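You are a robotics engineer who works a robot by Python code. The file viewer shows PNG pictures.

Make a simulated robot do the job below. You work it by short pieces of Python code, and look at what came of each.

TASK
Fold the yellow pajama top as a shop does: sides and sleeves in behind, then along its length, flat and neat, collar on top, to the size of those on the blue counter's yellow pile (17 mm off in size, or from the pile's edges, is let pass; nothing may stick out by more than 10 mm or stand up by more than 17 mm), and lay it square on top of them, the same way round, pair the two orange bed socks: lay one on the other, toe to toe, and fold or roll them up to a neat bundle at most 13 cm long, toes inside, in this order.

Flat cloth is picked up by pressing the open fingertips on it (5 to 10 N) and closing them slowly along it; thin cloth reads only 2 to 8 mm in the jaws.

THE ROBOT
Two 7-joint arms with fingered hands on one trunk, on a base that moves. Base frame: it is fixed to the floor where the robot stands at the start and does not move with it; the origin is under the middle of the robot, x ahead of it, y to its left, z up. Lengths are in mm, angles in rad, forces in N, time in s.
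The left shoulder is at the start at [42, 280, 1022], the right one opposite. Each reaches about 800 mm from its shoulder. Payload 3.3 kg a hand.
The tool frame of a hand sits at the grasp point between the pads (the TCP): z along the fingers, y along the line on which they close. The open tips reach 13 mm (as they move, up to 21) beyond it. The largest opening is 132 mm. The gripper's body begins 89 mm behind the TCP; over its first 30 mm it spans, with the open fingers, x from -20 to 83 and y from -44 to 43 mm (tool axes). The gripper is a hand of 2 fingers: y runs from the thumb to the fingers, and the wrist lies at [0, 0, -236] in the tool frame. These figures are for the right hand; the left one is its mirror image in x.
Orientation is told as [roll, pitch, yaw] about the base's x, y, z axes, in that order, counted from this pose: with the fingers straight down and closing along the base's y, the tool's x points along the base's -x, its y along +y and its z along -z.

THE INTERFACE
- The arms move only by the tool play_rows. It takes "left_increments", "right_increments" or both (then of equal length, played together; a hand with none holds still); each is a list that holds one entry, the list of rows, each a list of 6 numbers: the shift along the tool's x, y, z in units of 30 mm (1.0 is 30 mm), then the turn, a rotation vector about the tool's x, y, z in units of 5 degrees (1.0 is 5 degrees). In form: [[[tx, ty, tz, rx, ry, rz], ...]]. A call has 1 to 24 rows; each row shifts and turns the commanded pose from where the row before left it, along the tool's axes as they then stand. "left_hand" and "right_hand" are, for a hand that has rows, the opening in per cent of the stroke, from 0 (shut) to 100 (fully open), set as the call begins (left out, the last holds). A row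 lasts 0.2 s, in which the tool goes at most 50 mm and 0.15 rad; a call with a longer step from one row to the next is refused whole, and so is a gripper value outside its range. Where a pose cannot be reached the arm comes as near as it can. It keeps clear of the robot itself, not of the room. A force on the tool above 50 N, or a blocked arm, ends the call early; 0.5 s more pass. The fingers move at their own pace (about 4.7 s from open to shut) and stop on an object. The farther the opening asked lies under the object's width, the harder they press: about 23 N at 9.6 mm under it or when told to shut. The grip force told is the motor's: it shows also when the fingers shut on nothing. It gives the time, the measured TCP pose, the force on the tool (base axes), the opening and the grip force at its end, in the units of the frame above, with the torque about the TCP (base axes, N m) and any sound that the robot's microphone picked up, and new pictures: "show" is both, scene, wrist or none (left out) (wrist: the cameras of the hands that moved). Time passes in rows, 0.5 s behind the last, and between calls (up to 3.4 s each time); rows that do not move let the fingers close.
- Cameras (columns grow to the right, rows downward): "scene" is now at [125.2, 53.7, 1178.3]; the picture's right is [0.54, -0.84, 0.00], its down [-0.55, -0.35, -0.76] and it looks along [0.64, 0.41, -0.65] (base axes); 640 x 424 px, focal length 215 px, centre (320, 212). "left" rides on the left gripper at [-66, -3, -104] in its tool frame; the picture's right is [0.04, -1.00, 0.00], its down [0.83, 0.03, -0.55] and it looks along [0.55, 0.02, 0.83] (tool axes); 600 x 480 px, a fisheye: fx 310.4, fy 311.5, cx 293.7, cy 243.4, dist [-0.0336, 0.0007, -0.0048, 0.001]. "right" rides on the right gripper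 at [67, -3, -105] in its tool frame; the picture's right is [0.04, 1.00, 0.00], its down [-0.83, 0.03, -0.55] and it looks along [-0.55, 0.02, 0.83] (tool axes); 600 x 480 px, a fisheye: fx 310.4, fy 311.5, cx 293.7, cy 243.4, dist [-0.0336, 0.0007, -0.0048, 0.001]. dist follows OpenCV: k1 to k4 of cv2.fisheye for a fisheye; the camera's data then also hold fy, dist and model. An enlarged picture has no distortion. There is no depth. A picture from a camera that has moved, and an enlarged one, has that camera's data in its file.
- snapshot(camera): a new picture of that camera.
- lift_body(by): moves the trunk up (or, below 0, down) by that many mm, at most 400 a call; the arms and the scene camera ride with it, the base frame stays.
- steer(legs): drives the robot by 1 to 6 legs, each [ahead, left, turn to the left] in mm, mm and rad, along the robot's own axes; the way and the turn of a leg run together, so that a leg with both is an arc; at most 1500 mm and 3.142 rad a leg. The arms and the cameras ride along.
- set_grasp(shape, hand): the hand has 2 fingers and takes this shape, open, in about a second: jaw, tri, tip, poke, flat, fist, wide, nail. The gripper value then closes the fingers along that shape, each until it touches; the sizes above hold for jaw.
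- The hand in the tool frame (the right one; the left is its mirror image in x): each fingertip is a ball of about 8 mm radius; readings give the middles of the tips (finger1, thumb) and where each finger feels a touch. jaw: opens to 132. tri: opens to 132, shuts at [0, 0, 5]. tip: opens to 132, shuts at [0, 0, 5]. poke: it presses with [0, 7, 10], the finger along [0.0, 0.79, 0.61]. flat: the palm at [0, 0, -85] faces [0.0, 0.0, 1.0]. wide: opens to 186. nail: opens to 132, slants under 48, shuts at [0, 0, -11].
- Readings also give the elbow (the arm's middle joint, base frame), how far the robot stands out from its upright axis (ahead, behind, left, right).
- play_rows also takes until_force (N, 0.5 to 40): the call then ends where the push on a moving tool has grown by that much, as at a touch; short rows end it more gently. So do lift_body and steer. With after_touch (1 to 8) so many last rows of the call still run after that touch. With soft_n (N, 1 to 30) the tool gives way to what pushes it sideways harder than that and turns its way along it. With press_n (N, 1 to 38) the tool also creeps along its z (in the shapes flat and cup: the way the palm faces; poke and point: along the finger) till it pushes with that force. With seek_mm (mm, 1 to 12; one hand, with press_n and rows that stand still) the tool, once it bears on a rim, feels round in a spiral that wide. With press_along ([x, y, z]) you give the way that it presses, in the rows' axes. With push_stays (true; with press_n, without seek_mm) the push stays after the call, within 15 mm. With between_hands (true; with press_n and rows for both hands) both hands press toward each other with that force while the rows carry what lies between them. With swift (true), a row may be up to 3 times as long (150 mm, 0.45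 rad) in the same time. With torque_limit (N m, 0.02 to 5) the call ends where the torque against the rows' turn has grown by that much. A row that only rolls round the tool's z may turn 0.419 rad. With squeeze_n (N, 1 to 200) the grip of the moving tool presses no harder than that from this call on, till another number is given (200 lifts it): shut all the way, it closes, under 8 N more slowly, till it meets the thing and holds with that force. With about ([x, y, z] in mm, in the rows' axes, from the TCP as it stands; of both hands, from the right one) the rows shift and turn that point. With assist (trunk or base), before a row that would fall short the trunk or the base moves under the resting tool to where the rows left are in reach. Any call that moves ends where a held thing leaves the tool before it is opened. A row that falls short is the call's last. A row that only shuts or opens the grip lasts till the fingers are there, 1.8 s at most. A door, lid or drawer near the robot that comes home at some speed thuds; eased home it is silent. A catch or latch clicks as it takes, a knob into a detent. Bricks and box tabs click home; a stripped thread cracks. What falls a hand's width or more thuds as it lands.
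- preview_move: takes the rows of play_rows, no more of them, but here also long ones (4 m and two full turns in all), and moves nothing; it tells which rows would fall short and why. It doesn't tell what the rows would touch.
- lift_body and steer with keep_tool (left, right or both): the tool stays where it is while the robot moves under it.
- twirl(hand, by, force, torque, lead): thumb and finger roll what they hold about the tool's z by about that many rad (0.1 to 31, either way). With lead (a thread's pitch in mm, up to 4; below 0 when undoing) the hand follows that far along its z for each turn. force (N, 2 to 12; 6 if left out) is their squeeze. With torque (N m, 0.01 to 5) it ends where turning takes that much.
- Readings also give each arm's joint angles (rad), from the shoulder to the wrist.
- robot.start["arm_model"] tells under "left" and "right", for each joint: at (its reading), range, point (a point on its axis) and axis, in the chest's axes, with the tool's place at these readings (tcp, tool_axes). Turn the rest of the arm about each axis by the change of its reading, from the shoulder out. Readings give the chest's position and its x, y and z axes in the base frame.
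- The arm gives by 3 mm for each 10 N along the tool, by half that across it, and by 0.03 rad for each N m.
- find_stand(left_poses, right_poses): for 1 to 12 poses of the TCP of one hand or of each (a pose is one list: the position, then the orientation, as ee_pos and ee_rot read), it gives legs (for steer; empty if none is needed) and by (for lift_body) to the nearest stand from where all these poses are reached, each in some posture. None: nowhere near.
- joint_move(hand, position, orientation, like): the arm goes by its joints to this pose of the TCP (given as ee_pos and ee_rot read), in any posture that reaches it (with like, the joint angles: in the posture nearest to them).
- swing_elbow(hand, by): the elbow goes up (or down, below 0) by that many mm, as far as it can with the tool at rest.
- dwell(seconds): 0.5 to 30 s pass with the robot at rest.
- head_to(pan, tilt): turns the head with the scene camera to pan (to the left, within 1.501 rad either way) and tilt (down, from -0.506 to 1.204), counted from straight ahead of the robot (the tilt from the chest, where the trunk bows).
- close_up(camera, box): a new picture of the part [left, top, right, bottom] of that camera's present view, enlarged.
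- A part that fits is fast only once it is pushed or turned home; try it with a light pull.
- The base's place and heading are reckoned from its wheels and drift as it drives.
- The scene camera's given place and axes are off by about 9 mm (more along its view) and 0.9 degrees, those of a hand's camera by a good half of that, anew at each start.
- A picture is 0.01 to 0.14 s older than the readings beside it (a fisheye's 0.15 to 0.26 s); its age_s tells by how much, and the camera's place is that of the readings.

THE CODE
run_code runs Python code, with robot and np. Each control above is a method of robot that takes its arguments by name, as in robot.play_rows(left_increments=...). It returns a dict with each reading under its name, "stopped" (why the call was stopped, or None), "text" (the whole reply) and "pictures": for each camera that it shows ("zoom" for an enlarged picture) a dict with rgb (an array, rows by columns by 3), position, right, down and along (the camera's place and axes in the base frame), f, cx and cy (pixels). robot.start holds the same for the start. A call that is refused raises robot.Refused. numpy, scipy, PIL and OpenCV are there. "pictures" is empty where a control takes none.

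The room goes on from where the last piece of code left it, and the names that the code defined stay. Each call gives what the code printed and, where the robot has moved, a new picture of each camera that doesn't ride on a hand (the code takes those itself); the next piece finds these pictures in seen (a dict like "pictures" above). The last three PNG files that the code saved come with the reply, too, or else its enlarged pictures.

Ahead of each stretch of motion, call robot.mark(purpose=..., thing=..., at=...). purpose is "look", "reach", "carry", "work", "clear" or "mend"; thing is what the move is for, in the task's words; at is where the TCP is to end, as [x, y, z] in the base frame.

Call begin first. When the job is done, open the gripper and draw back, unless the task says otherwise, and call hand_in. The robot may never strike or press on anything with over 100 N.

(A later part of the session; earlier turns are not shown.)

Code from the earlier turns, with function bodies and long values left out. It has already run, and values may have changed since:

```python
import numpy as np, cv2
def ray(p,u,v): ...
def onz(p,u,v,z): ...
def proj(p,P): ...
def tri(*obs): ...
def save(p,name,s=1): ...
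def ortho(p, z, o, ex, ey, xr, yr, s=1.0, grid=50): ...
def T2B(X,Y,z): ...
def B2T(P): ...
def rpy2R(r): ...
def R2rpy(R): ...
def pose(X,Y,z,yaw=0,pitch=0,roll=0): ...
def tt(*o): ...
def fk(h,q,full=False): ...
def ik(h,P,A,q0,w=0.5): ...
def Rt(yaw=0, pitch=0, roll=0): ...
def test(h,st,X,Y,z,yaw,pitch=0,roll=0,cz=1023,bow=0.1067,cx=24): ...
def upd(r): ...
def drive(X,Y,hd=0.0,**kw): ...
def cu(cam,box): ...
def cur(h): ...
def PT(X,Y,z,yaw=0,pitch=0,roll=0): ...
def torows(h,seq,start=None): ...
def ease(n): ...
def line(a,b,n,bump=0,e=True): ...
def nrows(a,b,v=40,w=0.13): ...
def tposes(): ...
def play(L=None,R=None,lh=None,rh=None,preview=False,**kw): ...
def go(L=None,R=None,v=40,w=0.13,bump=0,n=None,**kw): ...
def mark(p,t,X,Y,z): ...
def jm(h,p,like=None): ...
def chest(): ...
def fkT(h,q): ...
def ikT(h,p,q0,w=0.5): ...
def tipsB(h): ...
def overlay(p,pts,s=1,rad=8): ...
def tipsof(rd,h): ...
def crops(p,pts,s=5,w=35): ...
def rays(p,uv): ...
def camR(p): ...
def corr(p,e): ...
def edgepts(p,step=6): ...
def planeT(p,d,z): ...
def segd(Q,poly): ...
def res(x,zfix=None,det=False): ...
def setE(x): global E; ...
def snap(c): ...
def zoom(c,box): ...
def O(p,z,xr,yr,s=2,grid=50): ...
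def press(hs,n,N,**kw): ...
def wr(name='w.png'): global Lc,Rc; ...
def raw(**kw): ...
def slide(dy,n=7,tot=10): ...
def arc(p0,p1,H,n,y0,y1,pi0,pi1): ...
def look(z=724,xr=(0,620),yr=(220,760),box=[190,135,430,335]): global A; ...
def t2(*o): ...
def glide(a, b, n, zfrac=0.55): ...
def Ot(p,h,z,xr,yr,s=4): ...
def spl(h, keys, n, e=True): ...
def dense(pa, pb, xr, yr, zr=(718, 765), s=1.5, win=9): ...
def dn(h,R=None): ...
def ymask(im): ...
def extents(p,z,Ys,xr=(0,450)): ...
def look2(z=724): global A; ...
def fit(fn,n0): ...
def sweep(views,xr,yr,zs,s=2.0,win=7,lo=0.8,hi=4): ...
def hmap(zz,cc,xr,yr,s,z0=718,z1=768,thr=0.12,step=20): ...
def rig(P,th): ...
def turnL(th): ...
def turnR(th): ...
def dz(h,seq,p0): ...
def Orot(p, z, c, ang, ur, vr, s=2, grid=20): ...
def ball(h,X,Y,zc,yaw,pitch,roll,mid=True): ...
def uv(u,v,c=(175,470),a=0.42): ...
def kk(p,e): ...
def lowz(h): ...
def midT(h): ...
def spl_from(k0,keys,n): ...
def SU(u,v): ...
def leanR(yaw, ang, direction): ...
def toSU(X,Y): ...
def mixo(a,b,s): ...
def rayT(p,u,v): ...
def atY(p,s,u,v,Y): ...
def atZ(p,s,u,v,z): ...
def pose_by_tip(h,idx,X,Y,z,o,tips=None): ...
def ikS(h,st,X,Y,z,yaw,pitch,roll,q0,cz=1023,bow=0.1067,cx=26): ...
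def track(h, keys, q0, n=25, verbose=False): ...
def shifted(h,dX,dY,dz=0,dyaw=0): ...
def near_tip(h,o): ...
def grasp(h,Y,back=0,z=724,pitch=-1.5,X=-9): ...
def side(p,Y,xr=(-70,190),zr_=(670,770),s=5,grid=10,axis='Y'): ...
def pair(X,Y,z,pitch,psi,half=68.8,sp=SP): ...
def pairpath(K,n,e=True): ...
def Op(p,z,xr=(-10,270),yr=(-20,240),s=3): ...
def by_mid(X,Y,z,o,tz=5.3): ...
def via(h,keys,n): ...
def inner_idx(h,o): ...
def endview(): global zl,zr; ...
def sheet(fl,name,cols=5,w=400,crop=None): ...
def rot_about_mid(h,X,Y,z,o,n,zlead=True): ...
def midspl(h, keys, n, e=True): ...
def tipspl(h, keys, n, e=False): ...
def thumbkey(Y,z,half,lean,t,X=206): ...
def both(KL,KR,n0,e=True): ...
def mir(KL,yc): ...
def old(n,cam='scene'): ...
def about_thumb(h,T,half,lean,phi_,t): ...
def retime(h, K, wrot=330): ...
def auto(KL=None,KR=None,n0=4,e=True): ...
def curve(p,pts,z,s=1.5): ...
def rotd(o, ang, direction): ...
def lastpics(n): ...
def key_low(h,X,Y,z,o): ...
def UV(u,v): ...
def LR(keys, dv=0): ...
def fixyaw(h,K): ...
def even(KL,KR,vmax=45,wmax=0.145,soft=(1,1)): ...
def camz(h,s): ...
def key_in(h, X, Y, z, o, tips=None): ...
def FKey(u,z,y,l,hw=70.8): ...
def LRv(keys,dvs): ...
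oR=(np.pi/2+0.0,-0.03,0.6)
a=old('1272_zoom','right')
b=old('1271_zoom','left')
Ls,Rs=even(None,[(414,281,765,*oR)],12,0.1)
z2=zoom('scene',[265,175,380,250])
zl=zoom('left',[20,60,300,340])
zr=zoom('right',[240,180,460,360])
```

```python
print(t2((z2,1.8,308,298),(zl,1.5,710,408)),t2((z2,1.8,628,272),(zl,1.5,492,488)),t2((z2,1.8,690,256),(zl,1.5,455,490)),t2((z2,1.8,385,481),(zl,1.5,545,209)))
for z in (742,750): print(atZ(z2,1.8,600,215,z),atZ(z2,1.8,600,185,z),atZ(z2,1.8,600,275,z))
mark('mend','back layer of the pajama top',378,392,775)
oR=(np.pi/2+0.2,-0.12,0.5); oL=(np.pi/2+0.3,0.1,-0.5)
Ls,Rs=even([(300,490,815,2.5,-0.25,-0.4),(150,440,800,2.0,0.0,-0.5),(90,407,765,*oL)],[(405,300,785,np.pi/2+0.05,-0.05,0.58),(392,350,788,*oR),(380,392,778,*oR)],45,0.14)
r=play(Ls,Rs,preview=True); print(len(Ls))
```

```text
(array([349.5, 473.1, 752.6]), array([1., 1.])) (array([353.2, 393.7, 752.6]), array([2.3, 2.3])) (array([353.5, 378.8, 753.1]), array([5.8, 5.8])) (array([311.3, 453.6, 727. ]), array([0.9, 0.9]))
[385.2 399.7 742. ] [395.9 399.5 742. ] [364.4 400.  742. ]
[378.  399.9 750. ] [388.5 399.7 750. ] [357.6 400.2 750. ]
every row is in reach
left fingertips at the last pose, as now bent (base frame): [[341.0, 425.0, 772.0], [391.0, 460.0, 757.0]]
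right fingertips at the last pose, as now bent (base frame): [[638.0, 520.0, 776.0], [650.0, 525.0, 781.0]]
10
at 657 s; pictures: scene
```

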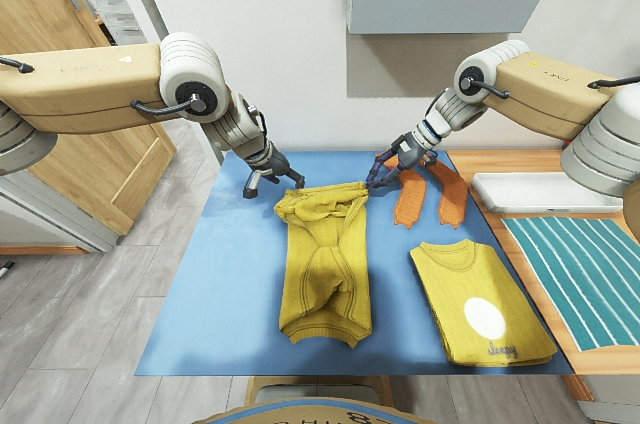

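```python
oR=(np.pi/2+0.25,-0.1,0.45); oL=(np.pi/2+0.1,0.1,-0.5)
Ls,Rs=even([(300,490,815,2.5,-0.25,-0.4),(150,440,800,1.9,0.0,-0.5),(90,407,765,*oL),(88,405,741,*oL)],[(403,300,785,np.pi/2+0.05,-0.05,0.58),(385,360,788,*oR),(374,392,772,*oR),(373,395,745,*oR)],40,0.14)
r=play(Ls,Rs,preview=True); print(len(Ls))
if 'every row' in r['text']:
    r=play(Ls,Rs,lh=8,rh=30)
    print([B2T(t).round(1) for t in tipsB('right')])
    zr=zoom('right',[170,100,430,360]); save(zr,'c.png',1.4)
```

```text
every row is in reach
left fingertips at the last pose, as now bent (base frame): [[337.0, 427.0, 745.0], [393.0, 453.0, 736.0]]
right fingertips at the last pose, as now bent (base frame): [[631.0, 520.0, 743.0], [642.0, 526.0, 748.0]]
11
left T [ 89.  407.8 745.4] yaw,roll,pitch [ 1.671 -0.496  0.098] F [0.2, -0.1, 0.7] open 9.9 grip 0.0 tips [[0.0, 12.4, 4.5], [0.1, -14.4, 5.0]] q [1.7, 0.213, -1.649, 2.279, -1.014, -0.178, 0.571]
right T [372.2 391.5 749.9] yaw,roll,pitch [ 1.822  0.447 -0.099] F [-0.7, -0.2, 0.4] open 40.5 grip 0.2 tips [[-0.6, 27.9, 4.3], [-0.4, -29.3, 4.0]] q [1.703, 0.168, -1.621, 1.133, -1.112, 0.215, -0.827]
t 660.3 stopped None base [-1.42409e+02  4.23405e+02  3.31000e-01] chest [-115.  423. 1027.]
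["left joints allow a turn about the tool's z of: [3.491, -2.443]", "right joints allow a turn about the tool's z of: [4.014, -2.793]"]
[array([345.8, 387.6, 740.6]), array([400.3, 400.1, 752.4])]
at 660 s; pictures: scene, c.png
```

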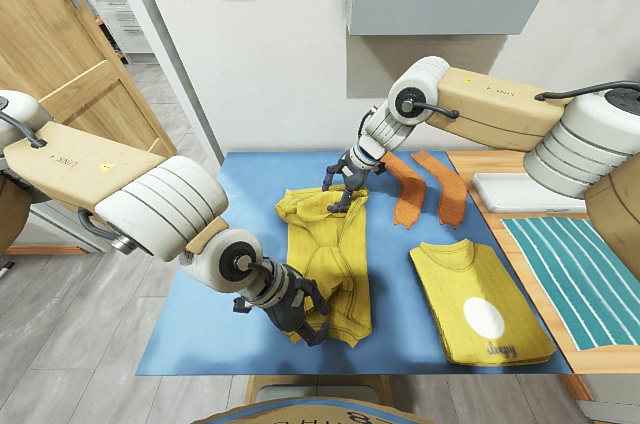

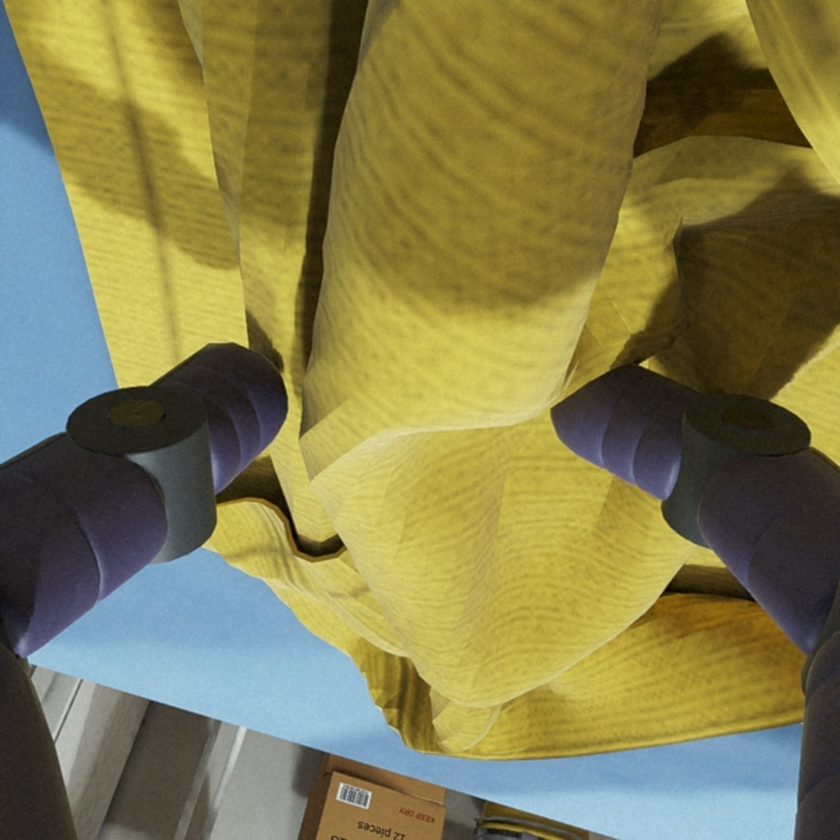

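```python
oR2=(np.pi/2+0.1,-0.04,0.45)
Ls=midspl('left',[(88,405,729.5,*oL,1)],5,False); Rs=midspl('right',[(376,395,744,*oR2,1)],5,False)
r=play(Ls+[Ls[-1]]*4,Rs+[Rs[-1]]*4,rh=0)
Ls,Rs=even(None,[(380,394,775,*oR2),(395,393,810,np.pi/2+0.1,-0.1,0.45)],22,0.1); r=play(None,Rs)
z2=zoom('scene',[255,130,395,260]); save(z2,'b.png',1.7); zr=zoom('right',[100,0,500,380]); save(zr,'c.png',1.4)
```

```text
left T [ 89.4 407.2 736.9] yaw,roll,pitch [ 1.672 -0.499  0.093] F [0.9, 0.8, 8.4] open 10.2 grip 0.0 tips [[0.0, 12.4, 4.5], [0.1, -12.8, 4.4]] q [1.676, 0.211, -1.665, 2.271, -1.009, -0.209, 0.546]
right T [376.6 393.1 748.9] yaw,roll,pitch [ 1.675  0.451 -0.04 ] F [-0.6, -0.4, 0.2] open 0.0 grip 22.5 tips [[-0.7, 9.6, 7.0], [-0.5, -6.8, 6.7]] q [1.703, 0.093, -1.627, 0.949, -1.164, 0.312, -0.761]
t 662.6 stopped None base [-1.42409e+02  4.23405e+02  3.31000e-01] chest [-115.  423. 1027.]
["left joints allow a turn about the tool's z of: [3.491, -2.443]", "right joints allow a turn about the tool's z of: [4.014, -2.967]"]
left T [ 88.9 407.1 737. ] yaw,roll,pitch [ 1.671 -0.499  0.095] F [0.0, 0.4, 8.6] open 10.8 grip 0.0 tips [[0.0, 12.4, 4.5], [0.2, -13.7, 5.2]] q [1.676, 0.209, -1.665, 2.271, -1.007, -0.208, 0.546]
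right T [394.2 390.9 814.7] yaw,roll,pitch [ 1.667  0.45  -0.098] F [-1.0, -0.5, -0.4] open 0.0 grip 23.0 tips [[-0.7, 9.6, 7.0], [-0.5, -6.8, 6.7]] q [1.841, 0.073, -1.616, 0.899, -1.232, 0.374, -0.768]
t 664.0 stopped None base [-1.42409e+02  4.23405e+02  3.31000e-01] chest [-115.  423. 1027.]
["right joints allow a turn about the tool's z of: [4.014, -2.967]"]
at 664 s; pictures: scene, b.png, c.png
```

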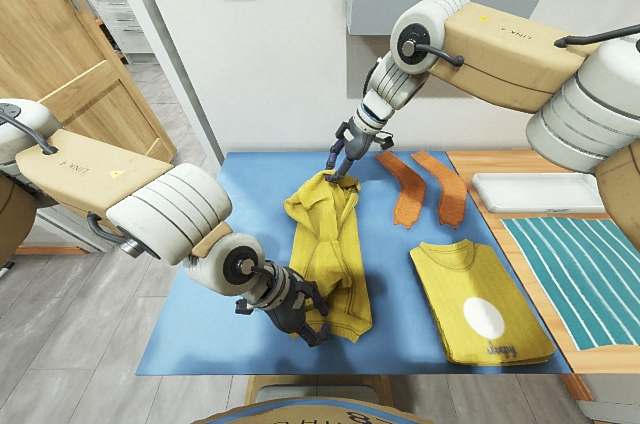

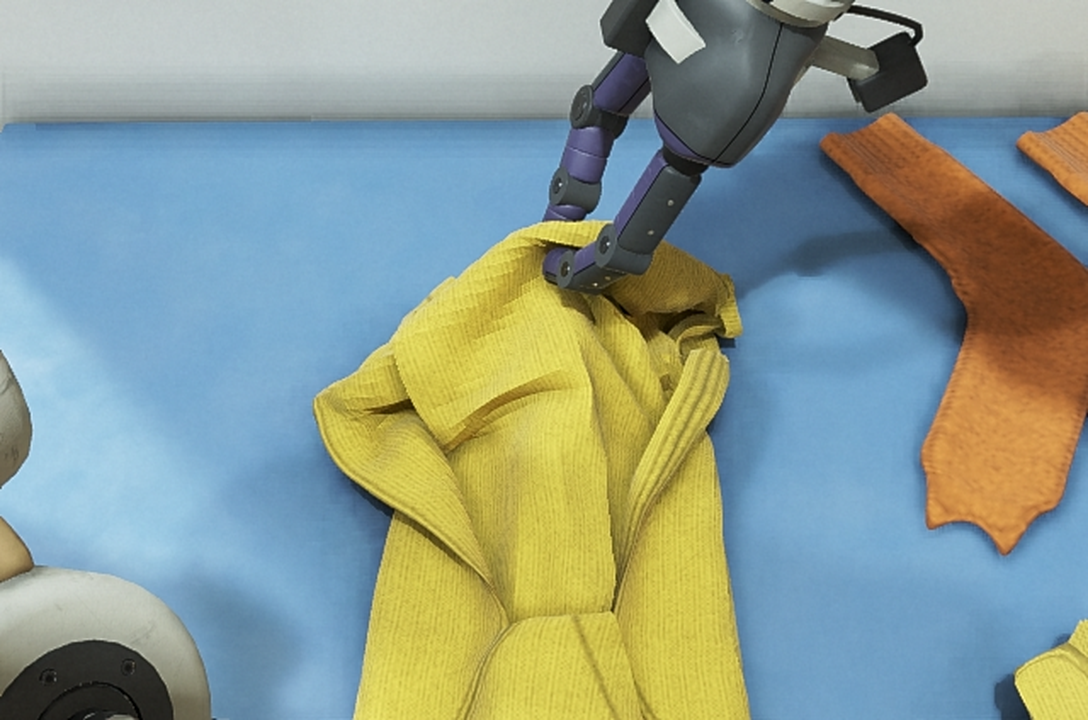

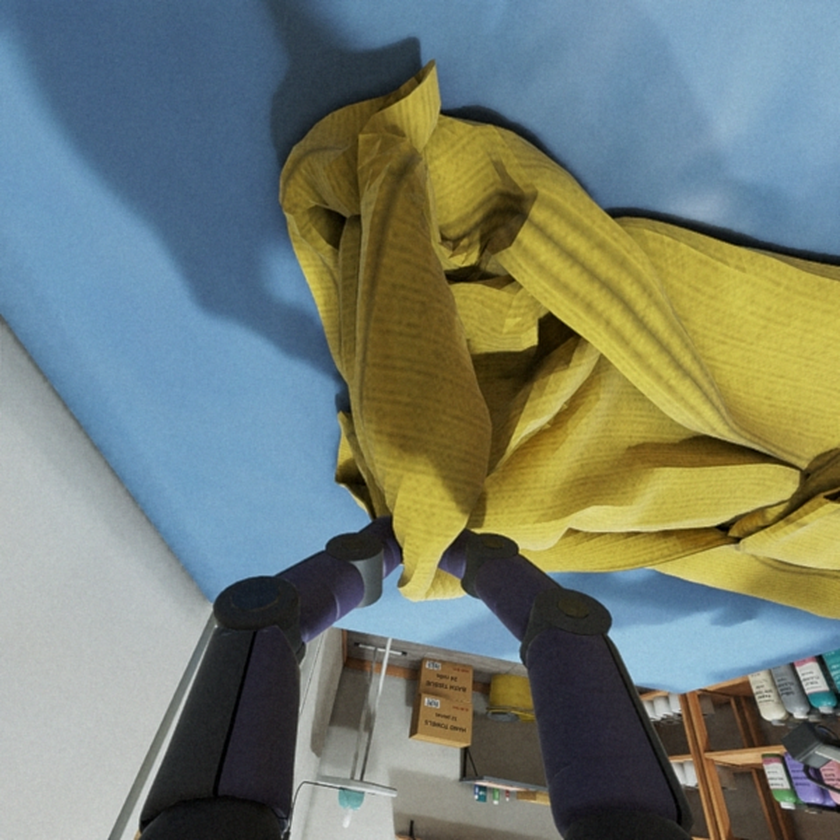

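```python
Ls=midspl('left',[(88,405,730.6,*oL,0.6),(68,409,730.6,*oL,3),(47,413,730.6,*oL,6)],8)
Rs=midspl('right',[(394,393,807,np.pi/2+0.1,-0.1,0.45,0.6),(386,398,780,np.pi/2+0.1,-0.1,0.45,3),(372,402,748,np.pi/2+0.1,-0.1,0.45,6)],8)
r=play(Ls,Rs)
r=play(None,[cur('right')]*5,rh=26)
Ls,Rs=even(None,[(372,398,770,np.pi/2+0.1,-0.1,0.45),(385,370,815,np.pi/2+0.1,-0.1,0.45)],25,0.1); r=play(None,Rs)
z2=zoom('scene',[255,160,385,270]); save(z2,'b.png',1.8); zr=zoom('right',[120,60,480,400]); save(zr,'c.png',1.5)
```

```text
left T [ 50.5 414.8 737.2] yaw,roll,pitch [ 1.674 -0.505  0.089] F [4.8, 1.4, 14.1] open 10.5 grip 0.1 tips [[0.0, 12.4, 4.5], [0.2, -13.7, 5.2]] q [1.676, 0.161, -1.674, 2.421, -1.04, -0.321, 0.723]
right T [371.8 399.  752.3] yaw,roll,pitch [ 1.666  0.449 -0.106] F [-0.9, -0.3, -0.1] open 0.0 grip 23.3 tips [[-0.7, 9.6, 7.0], [-0.5, -6.8, 6.7]] q [1.688, 0.15, -1.578, 1.121, -1.14, 0.18, -0.682]
t 666.3 stopped None base [-1.42409e+02  4.23405e+02  3.31000e-01] chest [-115.  423. 1027.]
["left joints allow a turn about the tool's z of: [3.665, -0.873]", "right joints allow a turn about the tool's z of: [3.84, -2.967]"]
left T [ 49.8 415.3 736.8] yaw,roll,pitch [ 1.671 -0.506  0.094] F [3.5, 1.4, 15.4] open 9.6 grip 0.0 tips [[0.0, 12.4, 4.5], [1.1, -12.4, 4.3]] q [1.674, 0.162, -1.676, 2.423, -1.038, -0.321, 0.721]
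right T [371.9 399.1 752.7] yaw,roll,pitch [ 1.668  0.449 -0.105] F [-0.6, -0.3, 0.2] open 34.5 grip 0.1 tips [[0.0, 26.0, 4.2], [-0.3, -27.0, 4.7]] q [1.688, 0.15, -1.578, 1.119, -1.14, 0.182, -0.682]
t 668.3 stopped None base [-1.42409e+02  4.23405e+02  3.31000e-01] chest [-115.  423. 1027.]
["right joints allow a turn about the tool's z of: [3.84, -2.967]"]
left T [ 49.2 415.1 736.6] yaw,roll,pitch [ 1.671 -0.506  0.095] F [2.6, 0.4, 14.1] open 11.1 grip 0.1 tips [[0.0, 12.4, 4.5], [-0.6, -14.0, 3.6]] q [1.674, 0.161, -1.676, 2.421, -1.038, -0.321, 0.721]
right T [385.  367.3 819.9] yaw,roll,pitch [ 1.675  0.451 -0.095] F [-0.6, -0.5, 0.2] open 34.5 grip 0.1 tips [[0.0, 26.0, 4.2], [-0.3, -27.0, 4.7]] q [1.836, 0.182, -1.566, 1.042, -1.262, 0.333, -0.75]
t 669.9 stopped None base [-1.42409e+02  4.23405e+02  3.31000e-01] chest [-115.  422. 1027.]
["right joints allow a turn about the tool's z of: [3.84, -2.967]"]
at 670 s; pictures: scene, b.png, c.png
```

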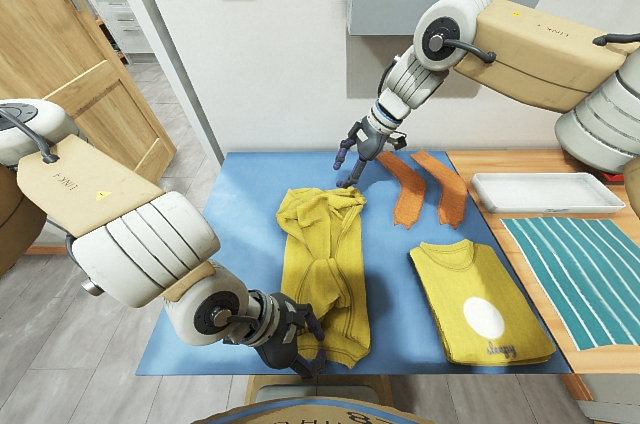

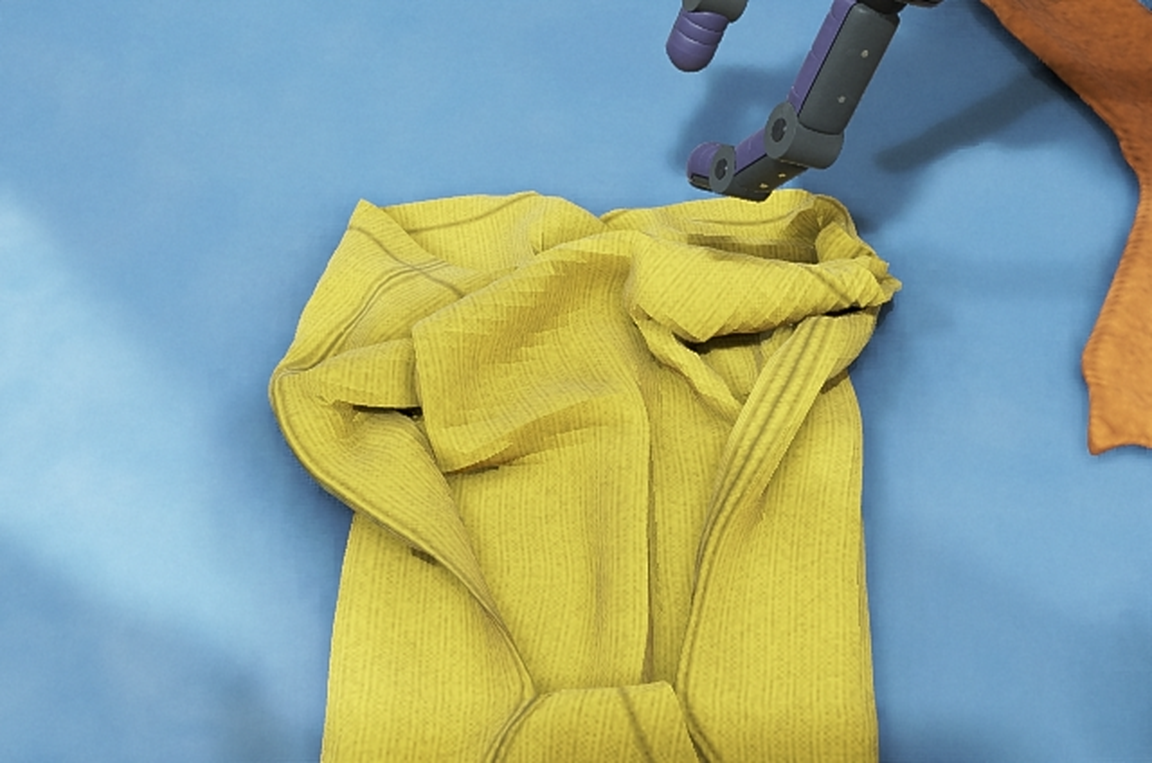

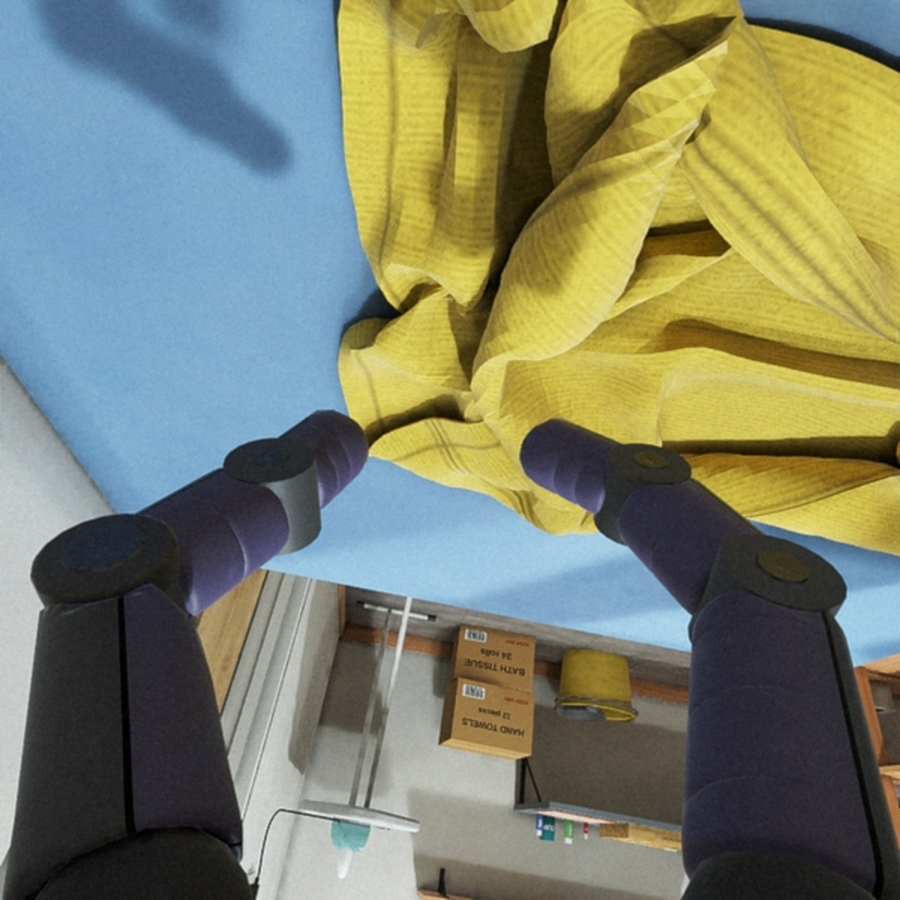

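```python
Ls=midspl('left',[(48.5,413,732.6,*oL,1)],4)
oR=(np.pi/2+0.0,-0.05,0.3)
Rs=midspl('right',[(372,322,785,*oR,1)],4)
r=play(Ls,Rs)
z2=zoom('scene',[325,180,380,230]); save(z2,'b.png',1.6); zr=zoom('right',[170,60,430,320]); save(zr,'c.png',1.5)
```

```text
left T [ 48.5 415.4 737.8] yaw,roll,pitch [ 1.674 -0.501  0.104] F [1.6, 1.4, 13.3] open 9.3 grip 0.1 tips [[0.0, 12.4, 4.5], [-0.1, -14.1, 4.9]] q [1.682, 0.161, -1.667, 2.423, -1.04, -0.3, 0.735]
right T [371.  320.8 789.8] yaw,roll,pitch [ 1.569  0.305 -0.05 ] F [-0.5, -0.1, 0.0] open 34.5 grip 0.0 tips [[0.0, 26.0, 4.2], [-0.3, -27.0, 4.7]] q [1.888, 0.215, -1.745, 1.134, -1.253, 0.38, -0.585]
t 671.1 stopped None base [-1.42409e+02  4.23405e+02  3.31000e-01] chest [-115.  422. 1025.]
["left joints allow a turn about the tool's z of: [3.665, -0.873]", "right joints allow a turn about the tool's z of: [3.665, -2.967]"]
at 671 s; pictures: scene, b.png, c.png
```

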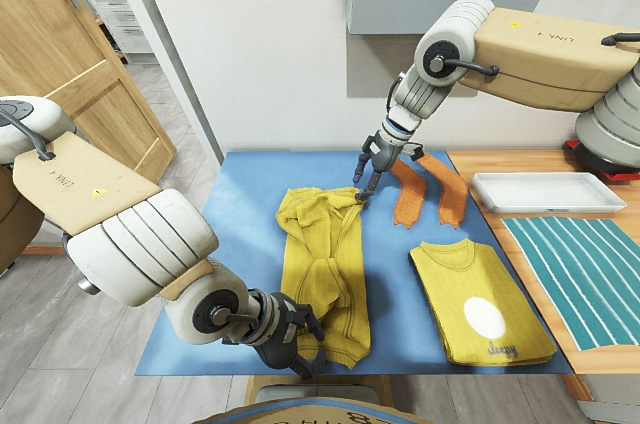

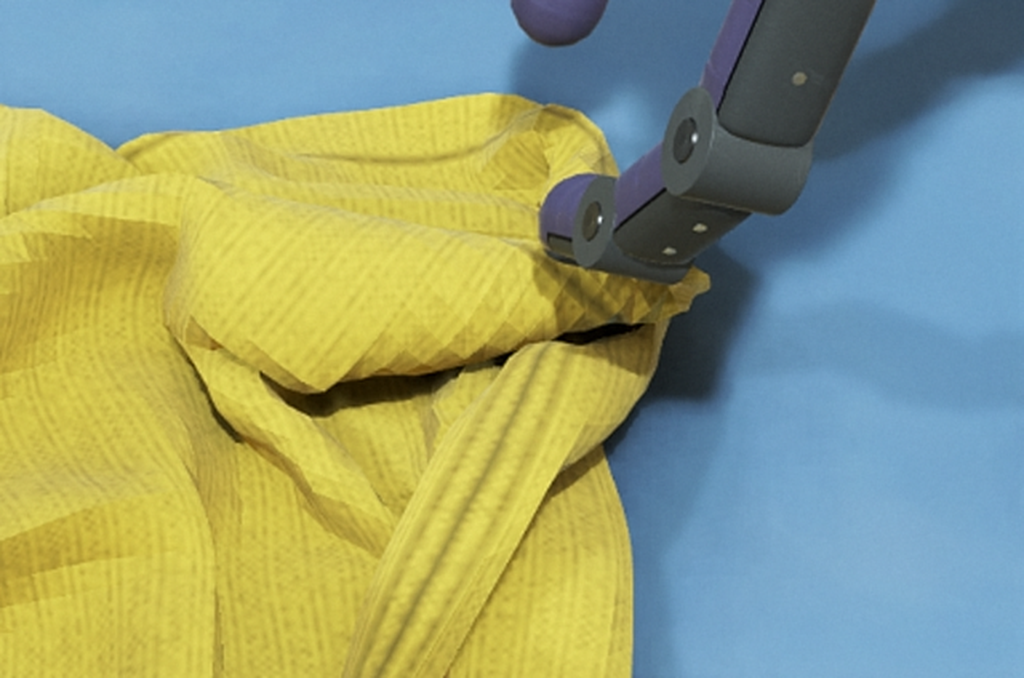

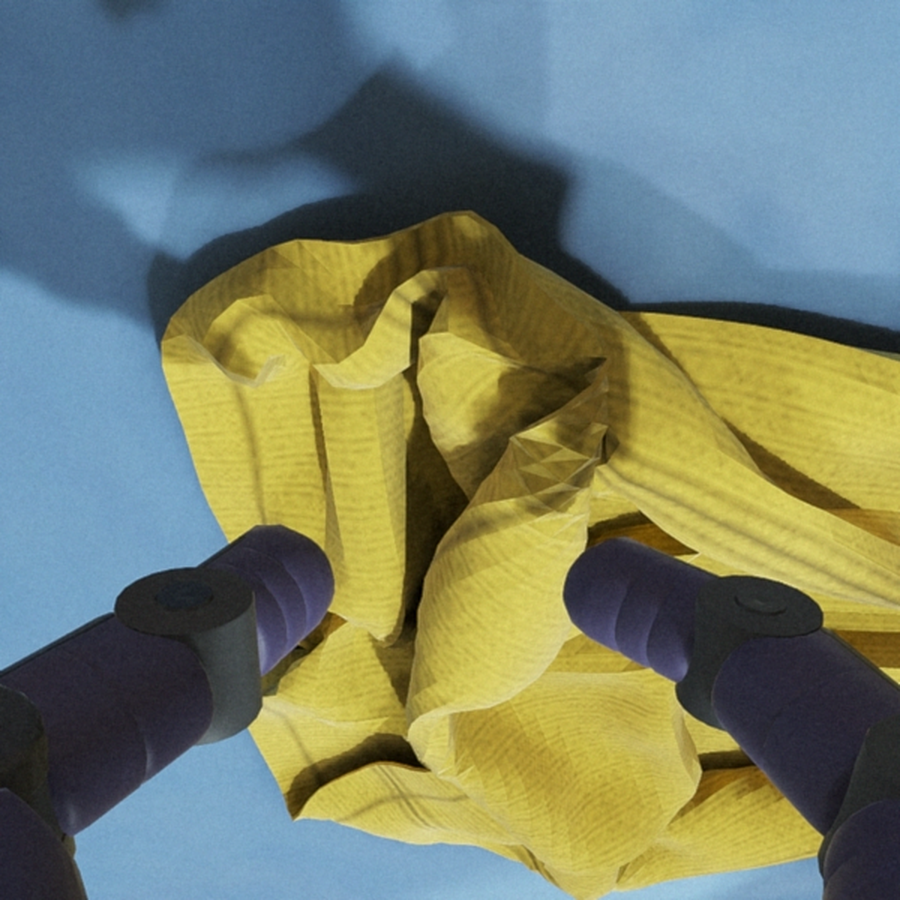

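```python
print('stitch',t2((z2,1.6,590,300),(zr,1.5,560,490)),t2((z2,1.6,555,265),(zr,1.5,490,505)))
print('tip',t2((z2,1.6,708,283),(zr,1.5,603,362)),t2((z2,1.6,708,283),(zr,1.5,465,212)))
print('roll bottom',t2((z2,1.6,322,393),(zr,1.5,560,660)))
print('knee',t2((z2,1.6,545,343),(zr,1.5,600,465)))
for z in (740,745,750):print(z,atZ(zr,1.5,545,450,z),atZ(z2,1.6,620,290,z),atZ(zr,1.5,430,290,z))
```

```text
stitch (array([352. , 320.3, 759.5]), array([4.1, 4.1])) (array([362.9, 325.5, 757.9]), array([4.8, 4.8]))
tip (array([351.6, 297.3, 761.1]), array([1.3, 1.3])) (array([373.7, 289.3, 734.8]), array([0.7, 0.7]))
roll bottom (array([340.9, 371.1, 752. ]), array([7.8, 7.8]))
knee (array([346.3, 325.6, 749.7]), array([0.5, 0.5]))
740 [355.6 331.  740. ] [366.9 307.5 740. ] [379.  300.4 740. ]
745 [356.2 327.2 745. ] [362.7 308.7 745. ] [378.8 297.7 745. ]
750 [356.9 323.4 750. ] [358.4 310.  750. ] [378.6 295.1 750. ]
at 671 s; pictures: none, as the robot has not moved
```

```python
Ls=midspl('left',[(48.5,413,735,*oL,1)],4)
Rs=midspl('right',[(358,311,757.5,*oR,1)],4)
r=play(Ls,Rs)
zr=zoom('right',[200,130,400,330]); save(zr,'a.png',1.2)
r=play(None,[cur('right')]*7,rh=0)
Ls,Rs=even(None,[(368,308,772,*oR),(395,302,785,np.pi/2+0.2,-0.15,0.4)],18,0.1); r=play(None,Rs)
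z2=zoom('scene',[265,150,395,260]); save(z2,'b.png',1.8); zr=zoom('right',[130,40,490,400]); save(zr,'c.png',1.4)
```

```text
left T [ 48.  415.3 737.3] yaw,roll,pitch [ 1.67  -0.504  0.101] F [1.3, -0.8, 6.3] open 11.4 grip 0.0 tips [[0.0, 12.4, 4.5], [0.2, -14.4, 5.6]] q [1.681, 0.161, -1.669, 2.426, -1.04, -0.307, 0.731]
right T [358.3 308.6 763. ] yaw,roll,pitch [ 1.571  0.297 -0.05 ] F [-0.4, 0.0, 0.2] open 34.5 grip 0.1 tips [[0.0, 26.0, 4.2], [-0.3, -27.0, 4.7]] q [1.833, 0.288, -1.73, 1.258, -1.225, 0.298, -0.55]
t 672.4 stopped None base [-1.42409e+02  4.23405e+02  3.31000e-01] chest [-115.  422. 1025.]
["left joints allow a turn about the tool's z of: [3.665, -0.873]", "right joints allow a turn about the tool's z of: [3.665, -2.967]"]
left T [ 48.6 415.7 736.8] yaw,roll,pitch [ 1.67  -0.502  0.101] F [1.8, 1.1, 6.7] open 10.2 grip 0.1 tips [[0.0, 12.4, 4.5], [-0.1, -13.3, 4.0]] q [1.681, 0.161, -1.669, 2.424, -1.042, -0.307, 0.731]
right T [357.7 309.4 762.9] yaw,roll,pitch [ 1.571  0.297 -0.049] F [-0.6, -0.1, 0.1] open 0.0 grip 22.9 tips [[-0.3, 9.1, 7.0], [0.2, -6.4, 5.7]] q [1.833, 0.286, -1.728, 1.262, -1.225, 0.297, -0.548]
t 675.9 stopped None base [-1.42409e+02  4.23405e+02  3.31000e-01] chest [-115.  422. 1025.]
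["right joints allow a turn about the tool's z of: [3.665, -2.967]"]
left T [ 48.4 415.8 737.1] yaw,roll,pitch [ 1.67  -0.502  0.101] F [0.8, 1.4, 8.1] open 9.3 grip 0.0 tips [[0.0, 12.4, 4.5], [-0.1, -12.7, 5.7]] q [1.682, 0.161, -1.669, 2.424, -1.042, -0.305, 0.733]
right T [394.4 299.4 789.5] yaw,roll,pitch [ 1.769  0.399 -0.152] F [-0.5, -0.6, -0.1] open 0.0 grip 23.0 tips [[-0.3, 9.1, 7.0], [0.2, -6.4, 5.7]] q [1.864, 0.365, -1.744, 1.239, -1.108, 0.332, -0.827]
t 677.5 stopped None base [-1.42409e+02  4.23405e+02  3.31000e-01] chest [-115.  422. 1025.]
["right joints allow a turn about the tool's z of: [4.014, -2.618]"]
at 678 s; pictures: scene, a.png, b.png, c.png
```

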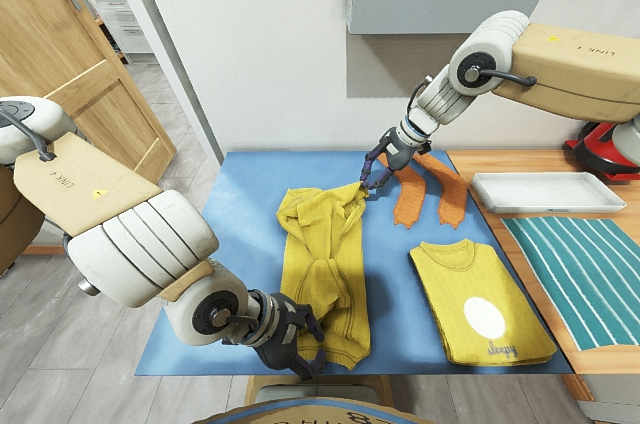

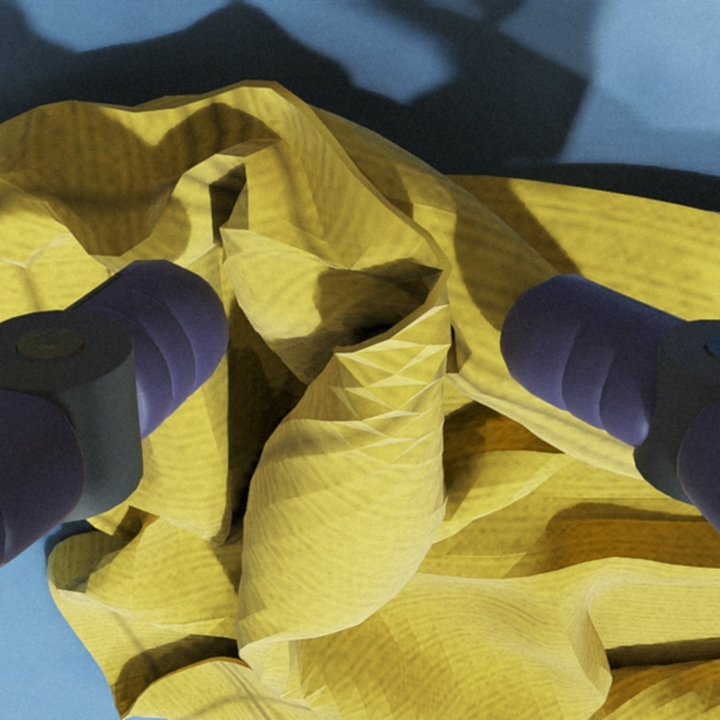

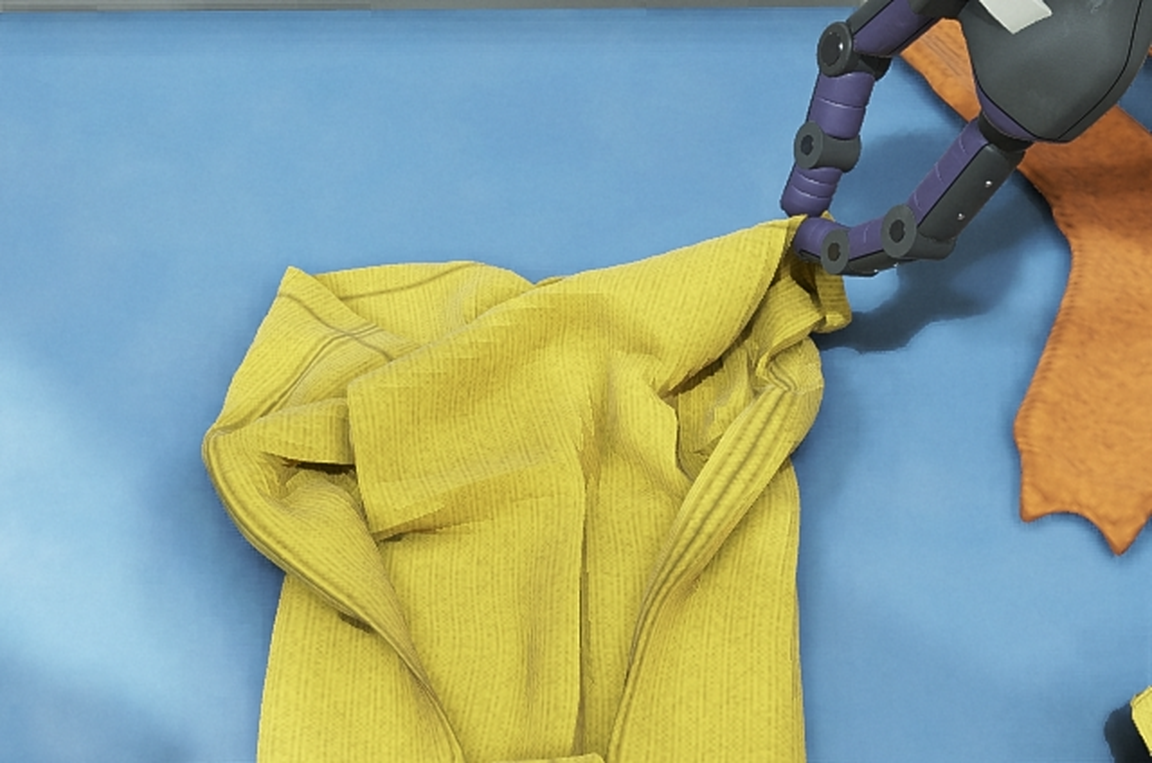

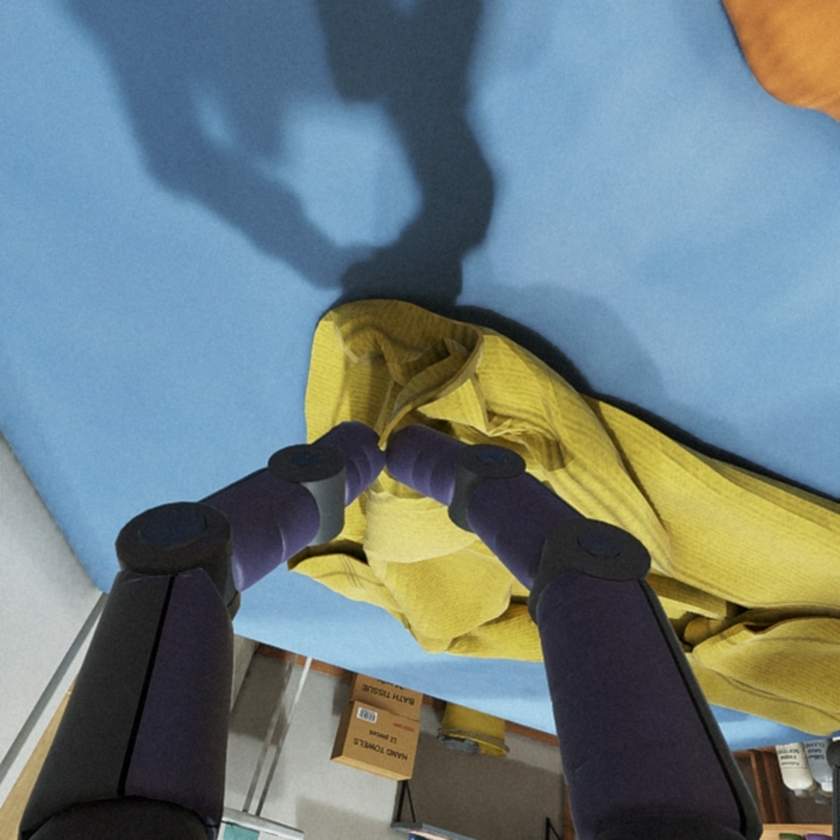

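```python
Ls,Rs=even(None,[(423,305,794,np.pi/2+0.3,-0.25,0.4)],14,0.1); r=play(None,Rs)
z2=zoom('scene',[265,140,395,260]); save(z2,'b.png',1.8); zr=zoom('right',[170,100,470,400]); save(zr,'c.png',1.4)
```

```text
left T [ 48.1 415.5 736.7] yaw,roll,pitch [ 1.67  -0.502  0.101] F [0.4, 0.4, 6.6] open 11.4 grip 0.0 tips [[0.0, 12.4, 4.5], [0.2, -14.4, 4.1]] q [1.681, 0.159, -1.669, 2.424, -1.042, -0.307, 0.731]
right T [421.9 302.9 798.9] yaw,roll,pitch [ 1.868  0.398 -0.252] F [-0.8, -0.5, 0.3] open 0.0 grip 22.7 tips [[-0.3, 9.1, 7.0], [0.2, -6.4, 5.7]] q [1.881, 0.349, -1.77, 1.213, -1.038, 0.284, -0.948]
t 679.4 stopped None base [-1.42409e+02  4.23405e+02  3.31000e-01] chest [-115.  422. 1025.]
["right joints allow a turn about the tool's z of: [4.189, -2.443]"]
at 680 s; pictures: scene, b.png, c.png
```

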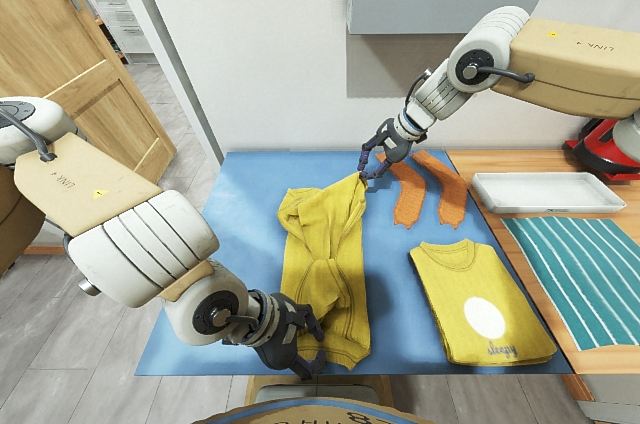

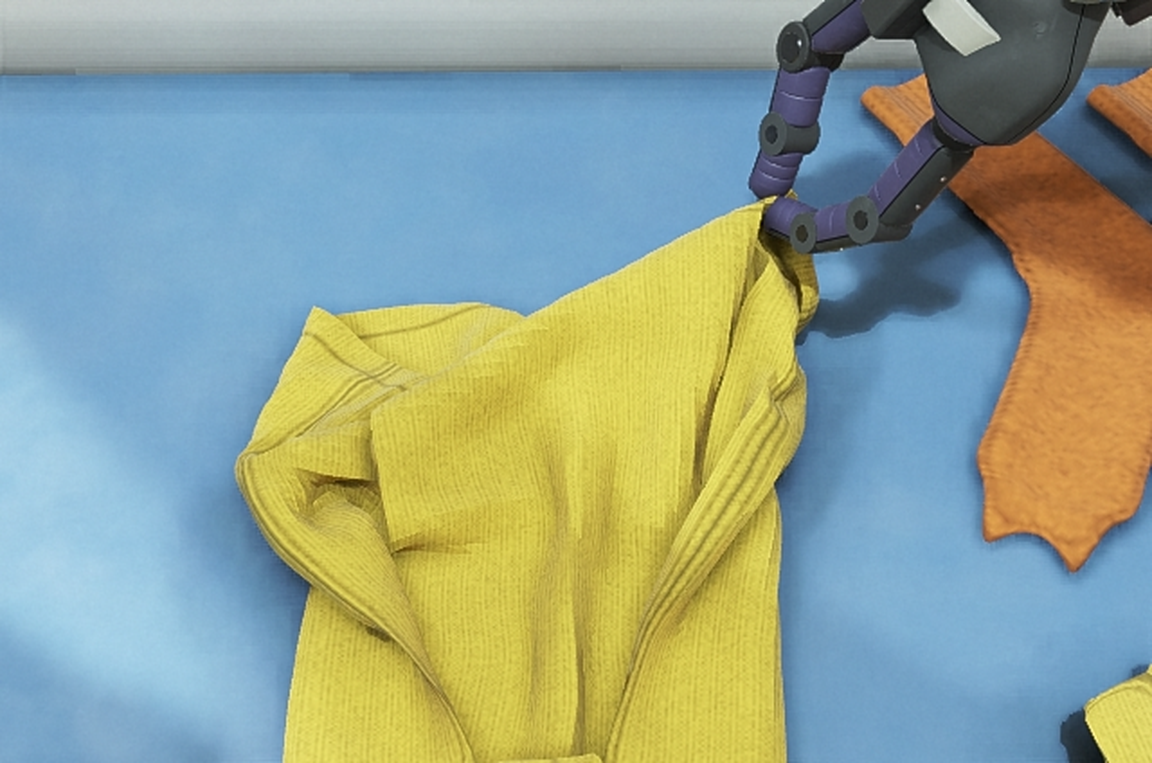

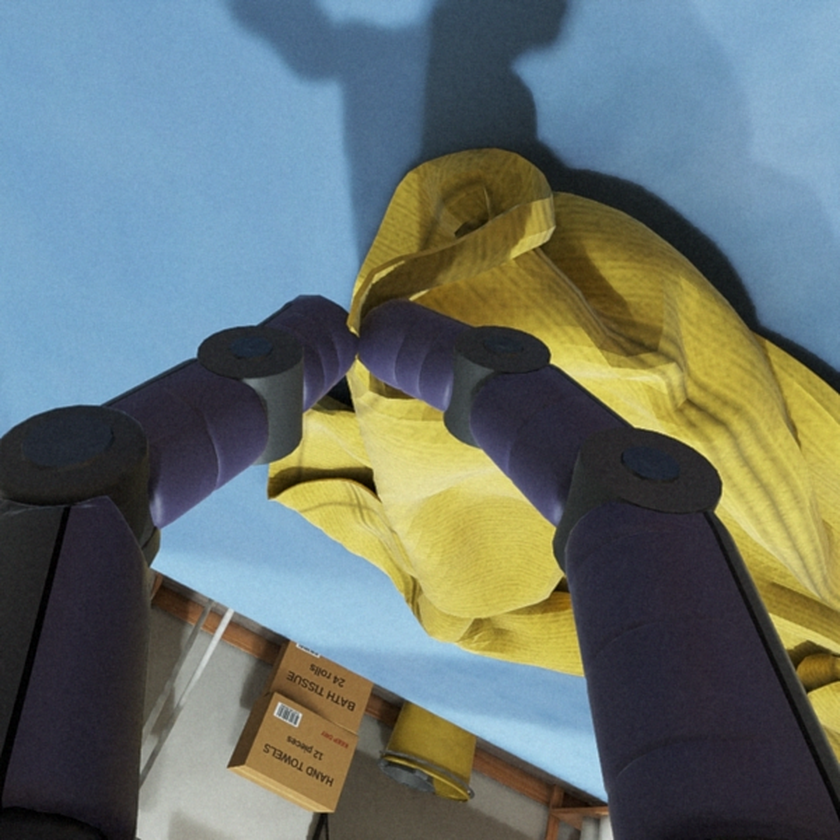

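```python
mark('mend','left hem corner of the pajama top',385,468,775)
oL2=leanR(np.pi-0.68,0.5,np.radians(141))
Ls,Rs=even([(52,418,765,*oL),(150,450,800,1.9,0.0,-0.5),(320,475,805,*oL2),(383,470,775,*oL2)],None,45,0.14)
r=play(Ls,None,preview=True)
if 'every row' in r['text']:
    r=play(Ls,None,lh=21)
    zl=zoom('left',[150,40,430,320]); save(zl,'a.png',1.5); z2=zoom('scene',[265,170,345,245]); save(z2,'b.png',1.6); zr=zoom('right',[230,250,380,350]); save(zr,'c.png',1.4)
```

```text
every row is in reach
left fingertips at the last pose, as now bent (base frame): [[616.0, 586.0, 772.0], [625.0, 611.0, 773.0]]
left T [381.1 471.  776.9] yaw,roll,pitch [ 2.517 -0.302 -0.392] F [0.0, -0.1, 0.1] open 27.0 grip 0.1 tips [[-1.1, 21.8, 5.7], [0.0, -23.1, 5.2]] q [1.845, 0.248, -1.719, 1.541, -1.068, -0.124, 0.618]
right T [421.9 303.  799.2] yaw,roll,pitch [ 1.867  0.4   -0.254] F [-0.7, -0.8, 0.3] open 0.0 grip 23.0 tips [[-0.3, 9.1, 7.0], [0.2, -6.4, 5.7]] q [1.908, 0.351, -1.815, 1.234, -1.004, 0.305, -0.916]
t 682.5 stopped None base [-1.42409e+02  4.23405e+02  3.31000e-01] chest [-114.  422. 1024.]
["left joints allow a turn about the tool's z of: [4.014, -2.618]"]
at 683 s; pictures: scene, a.png, b.png, c.png
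```

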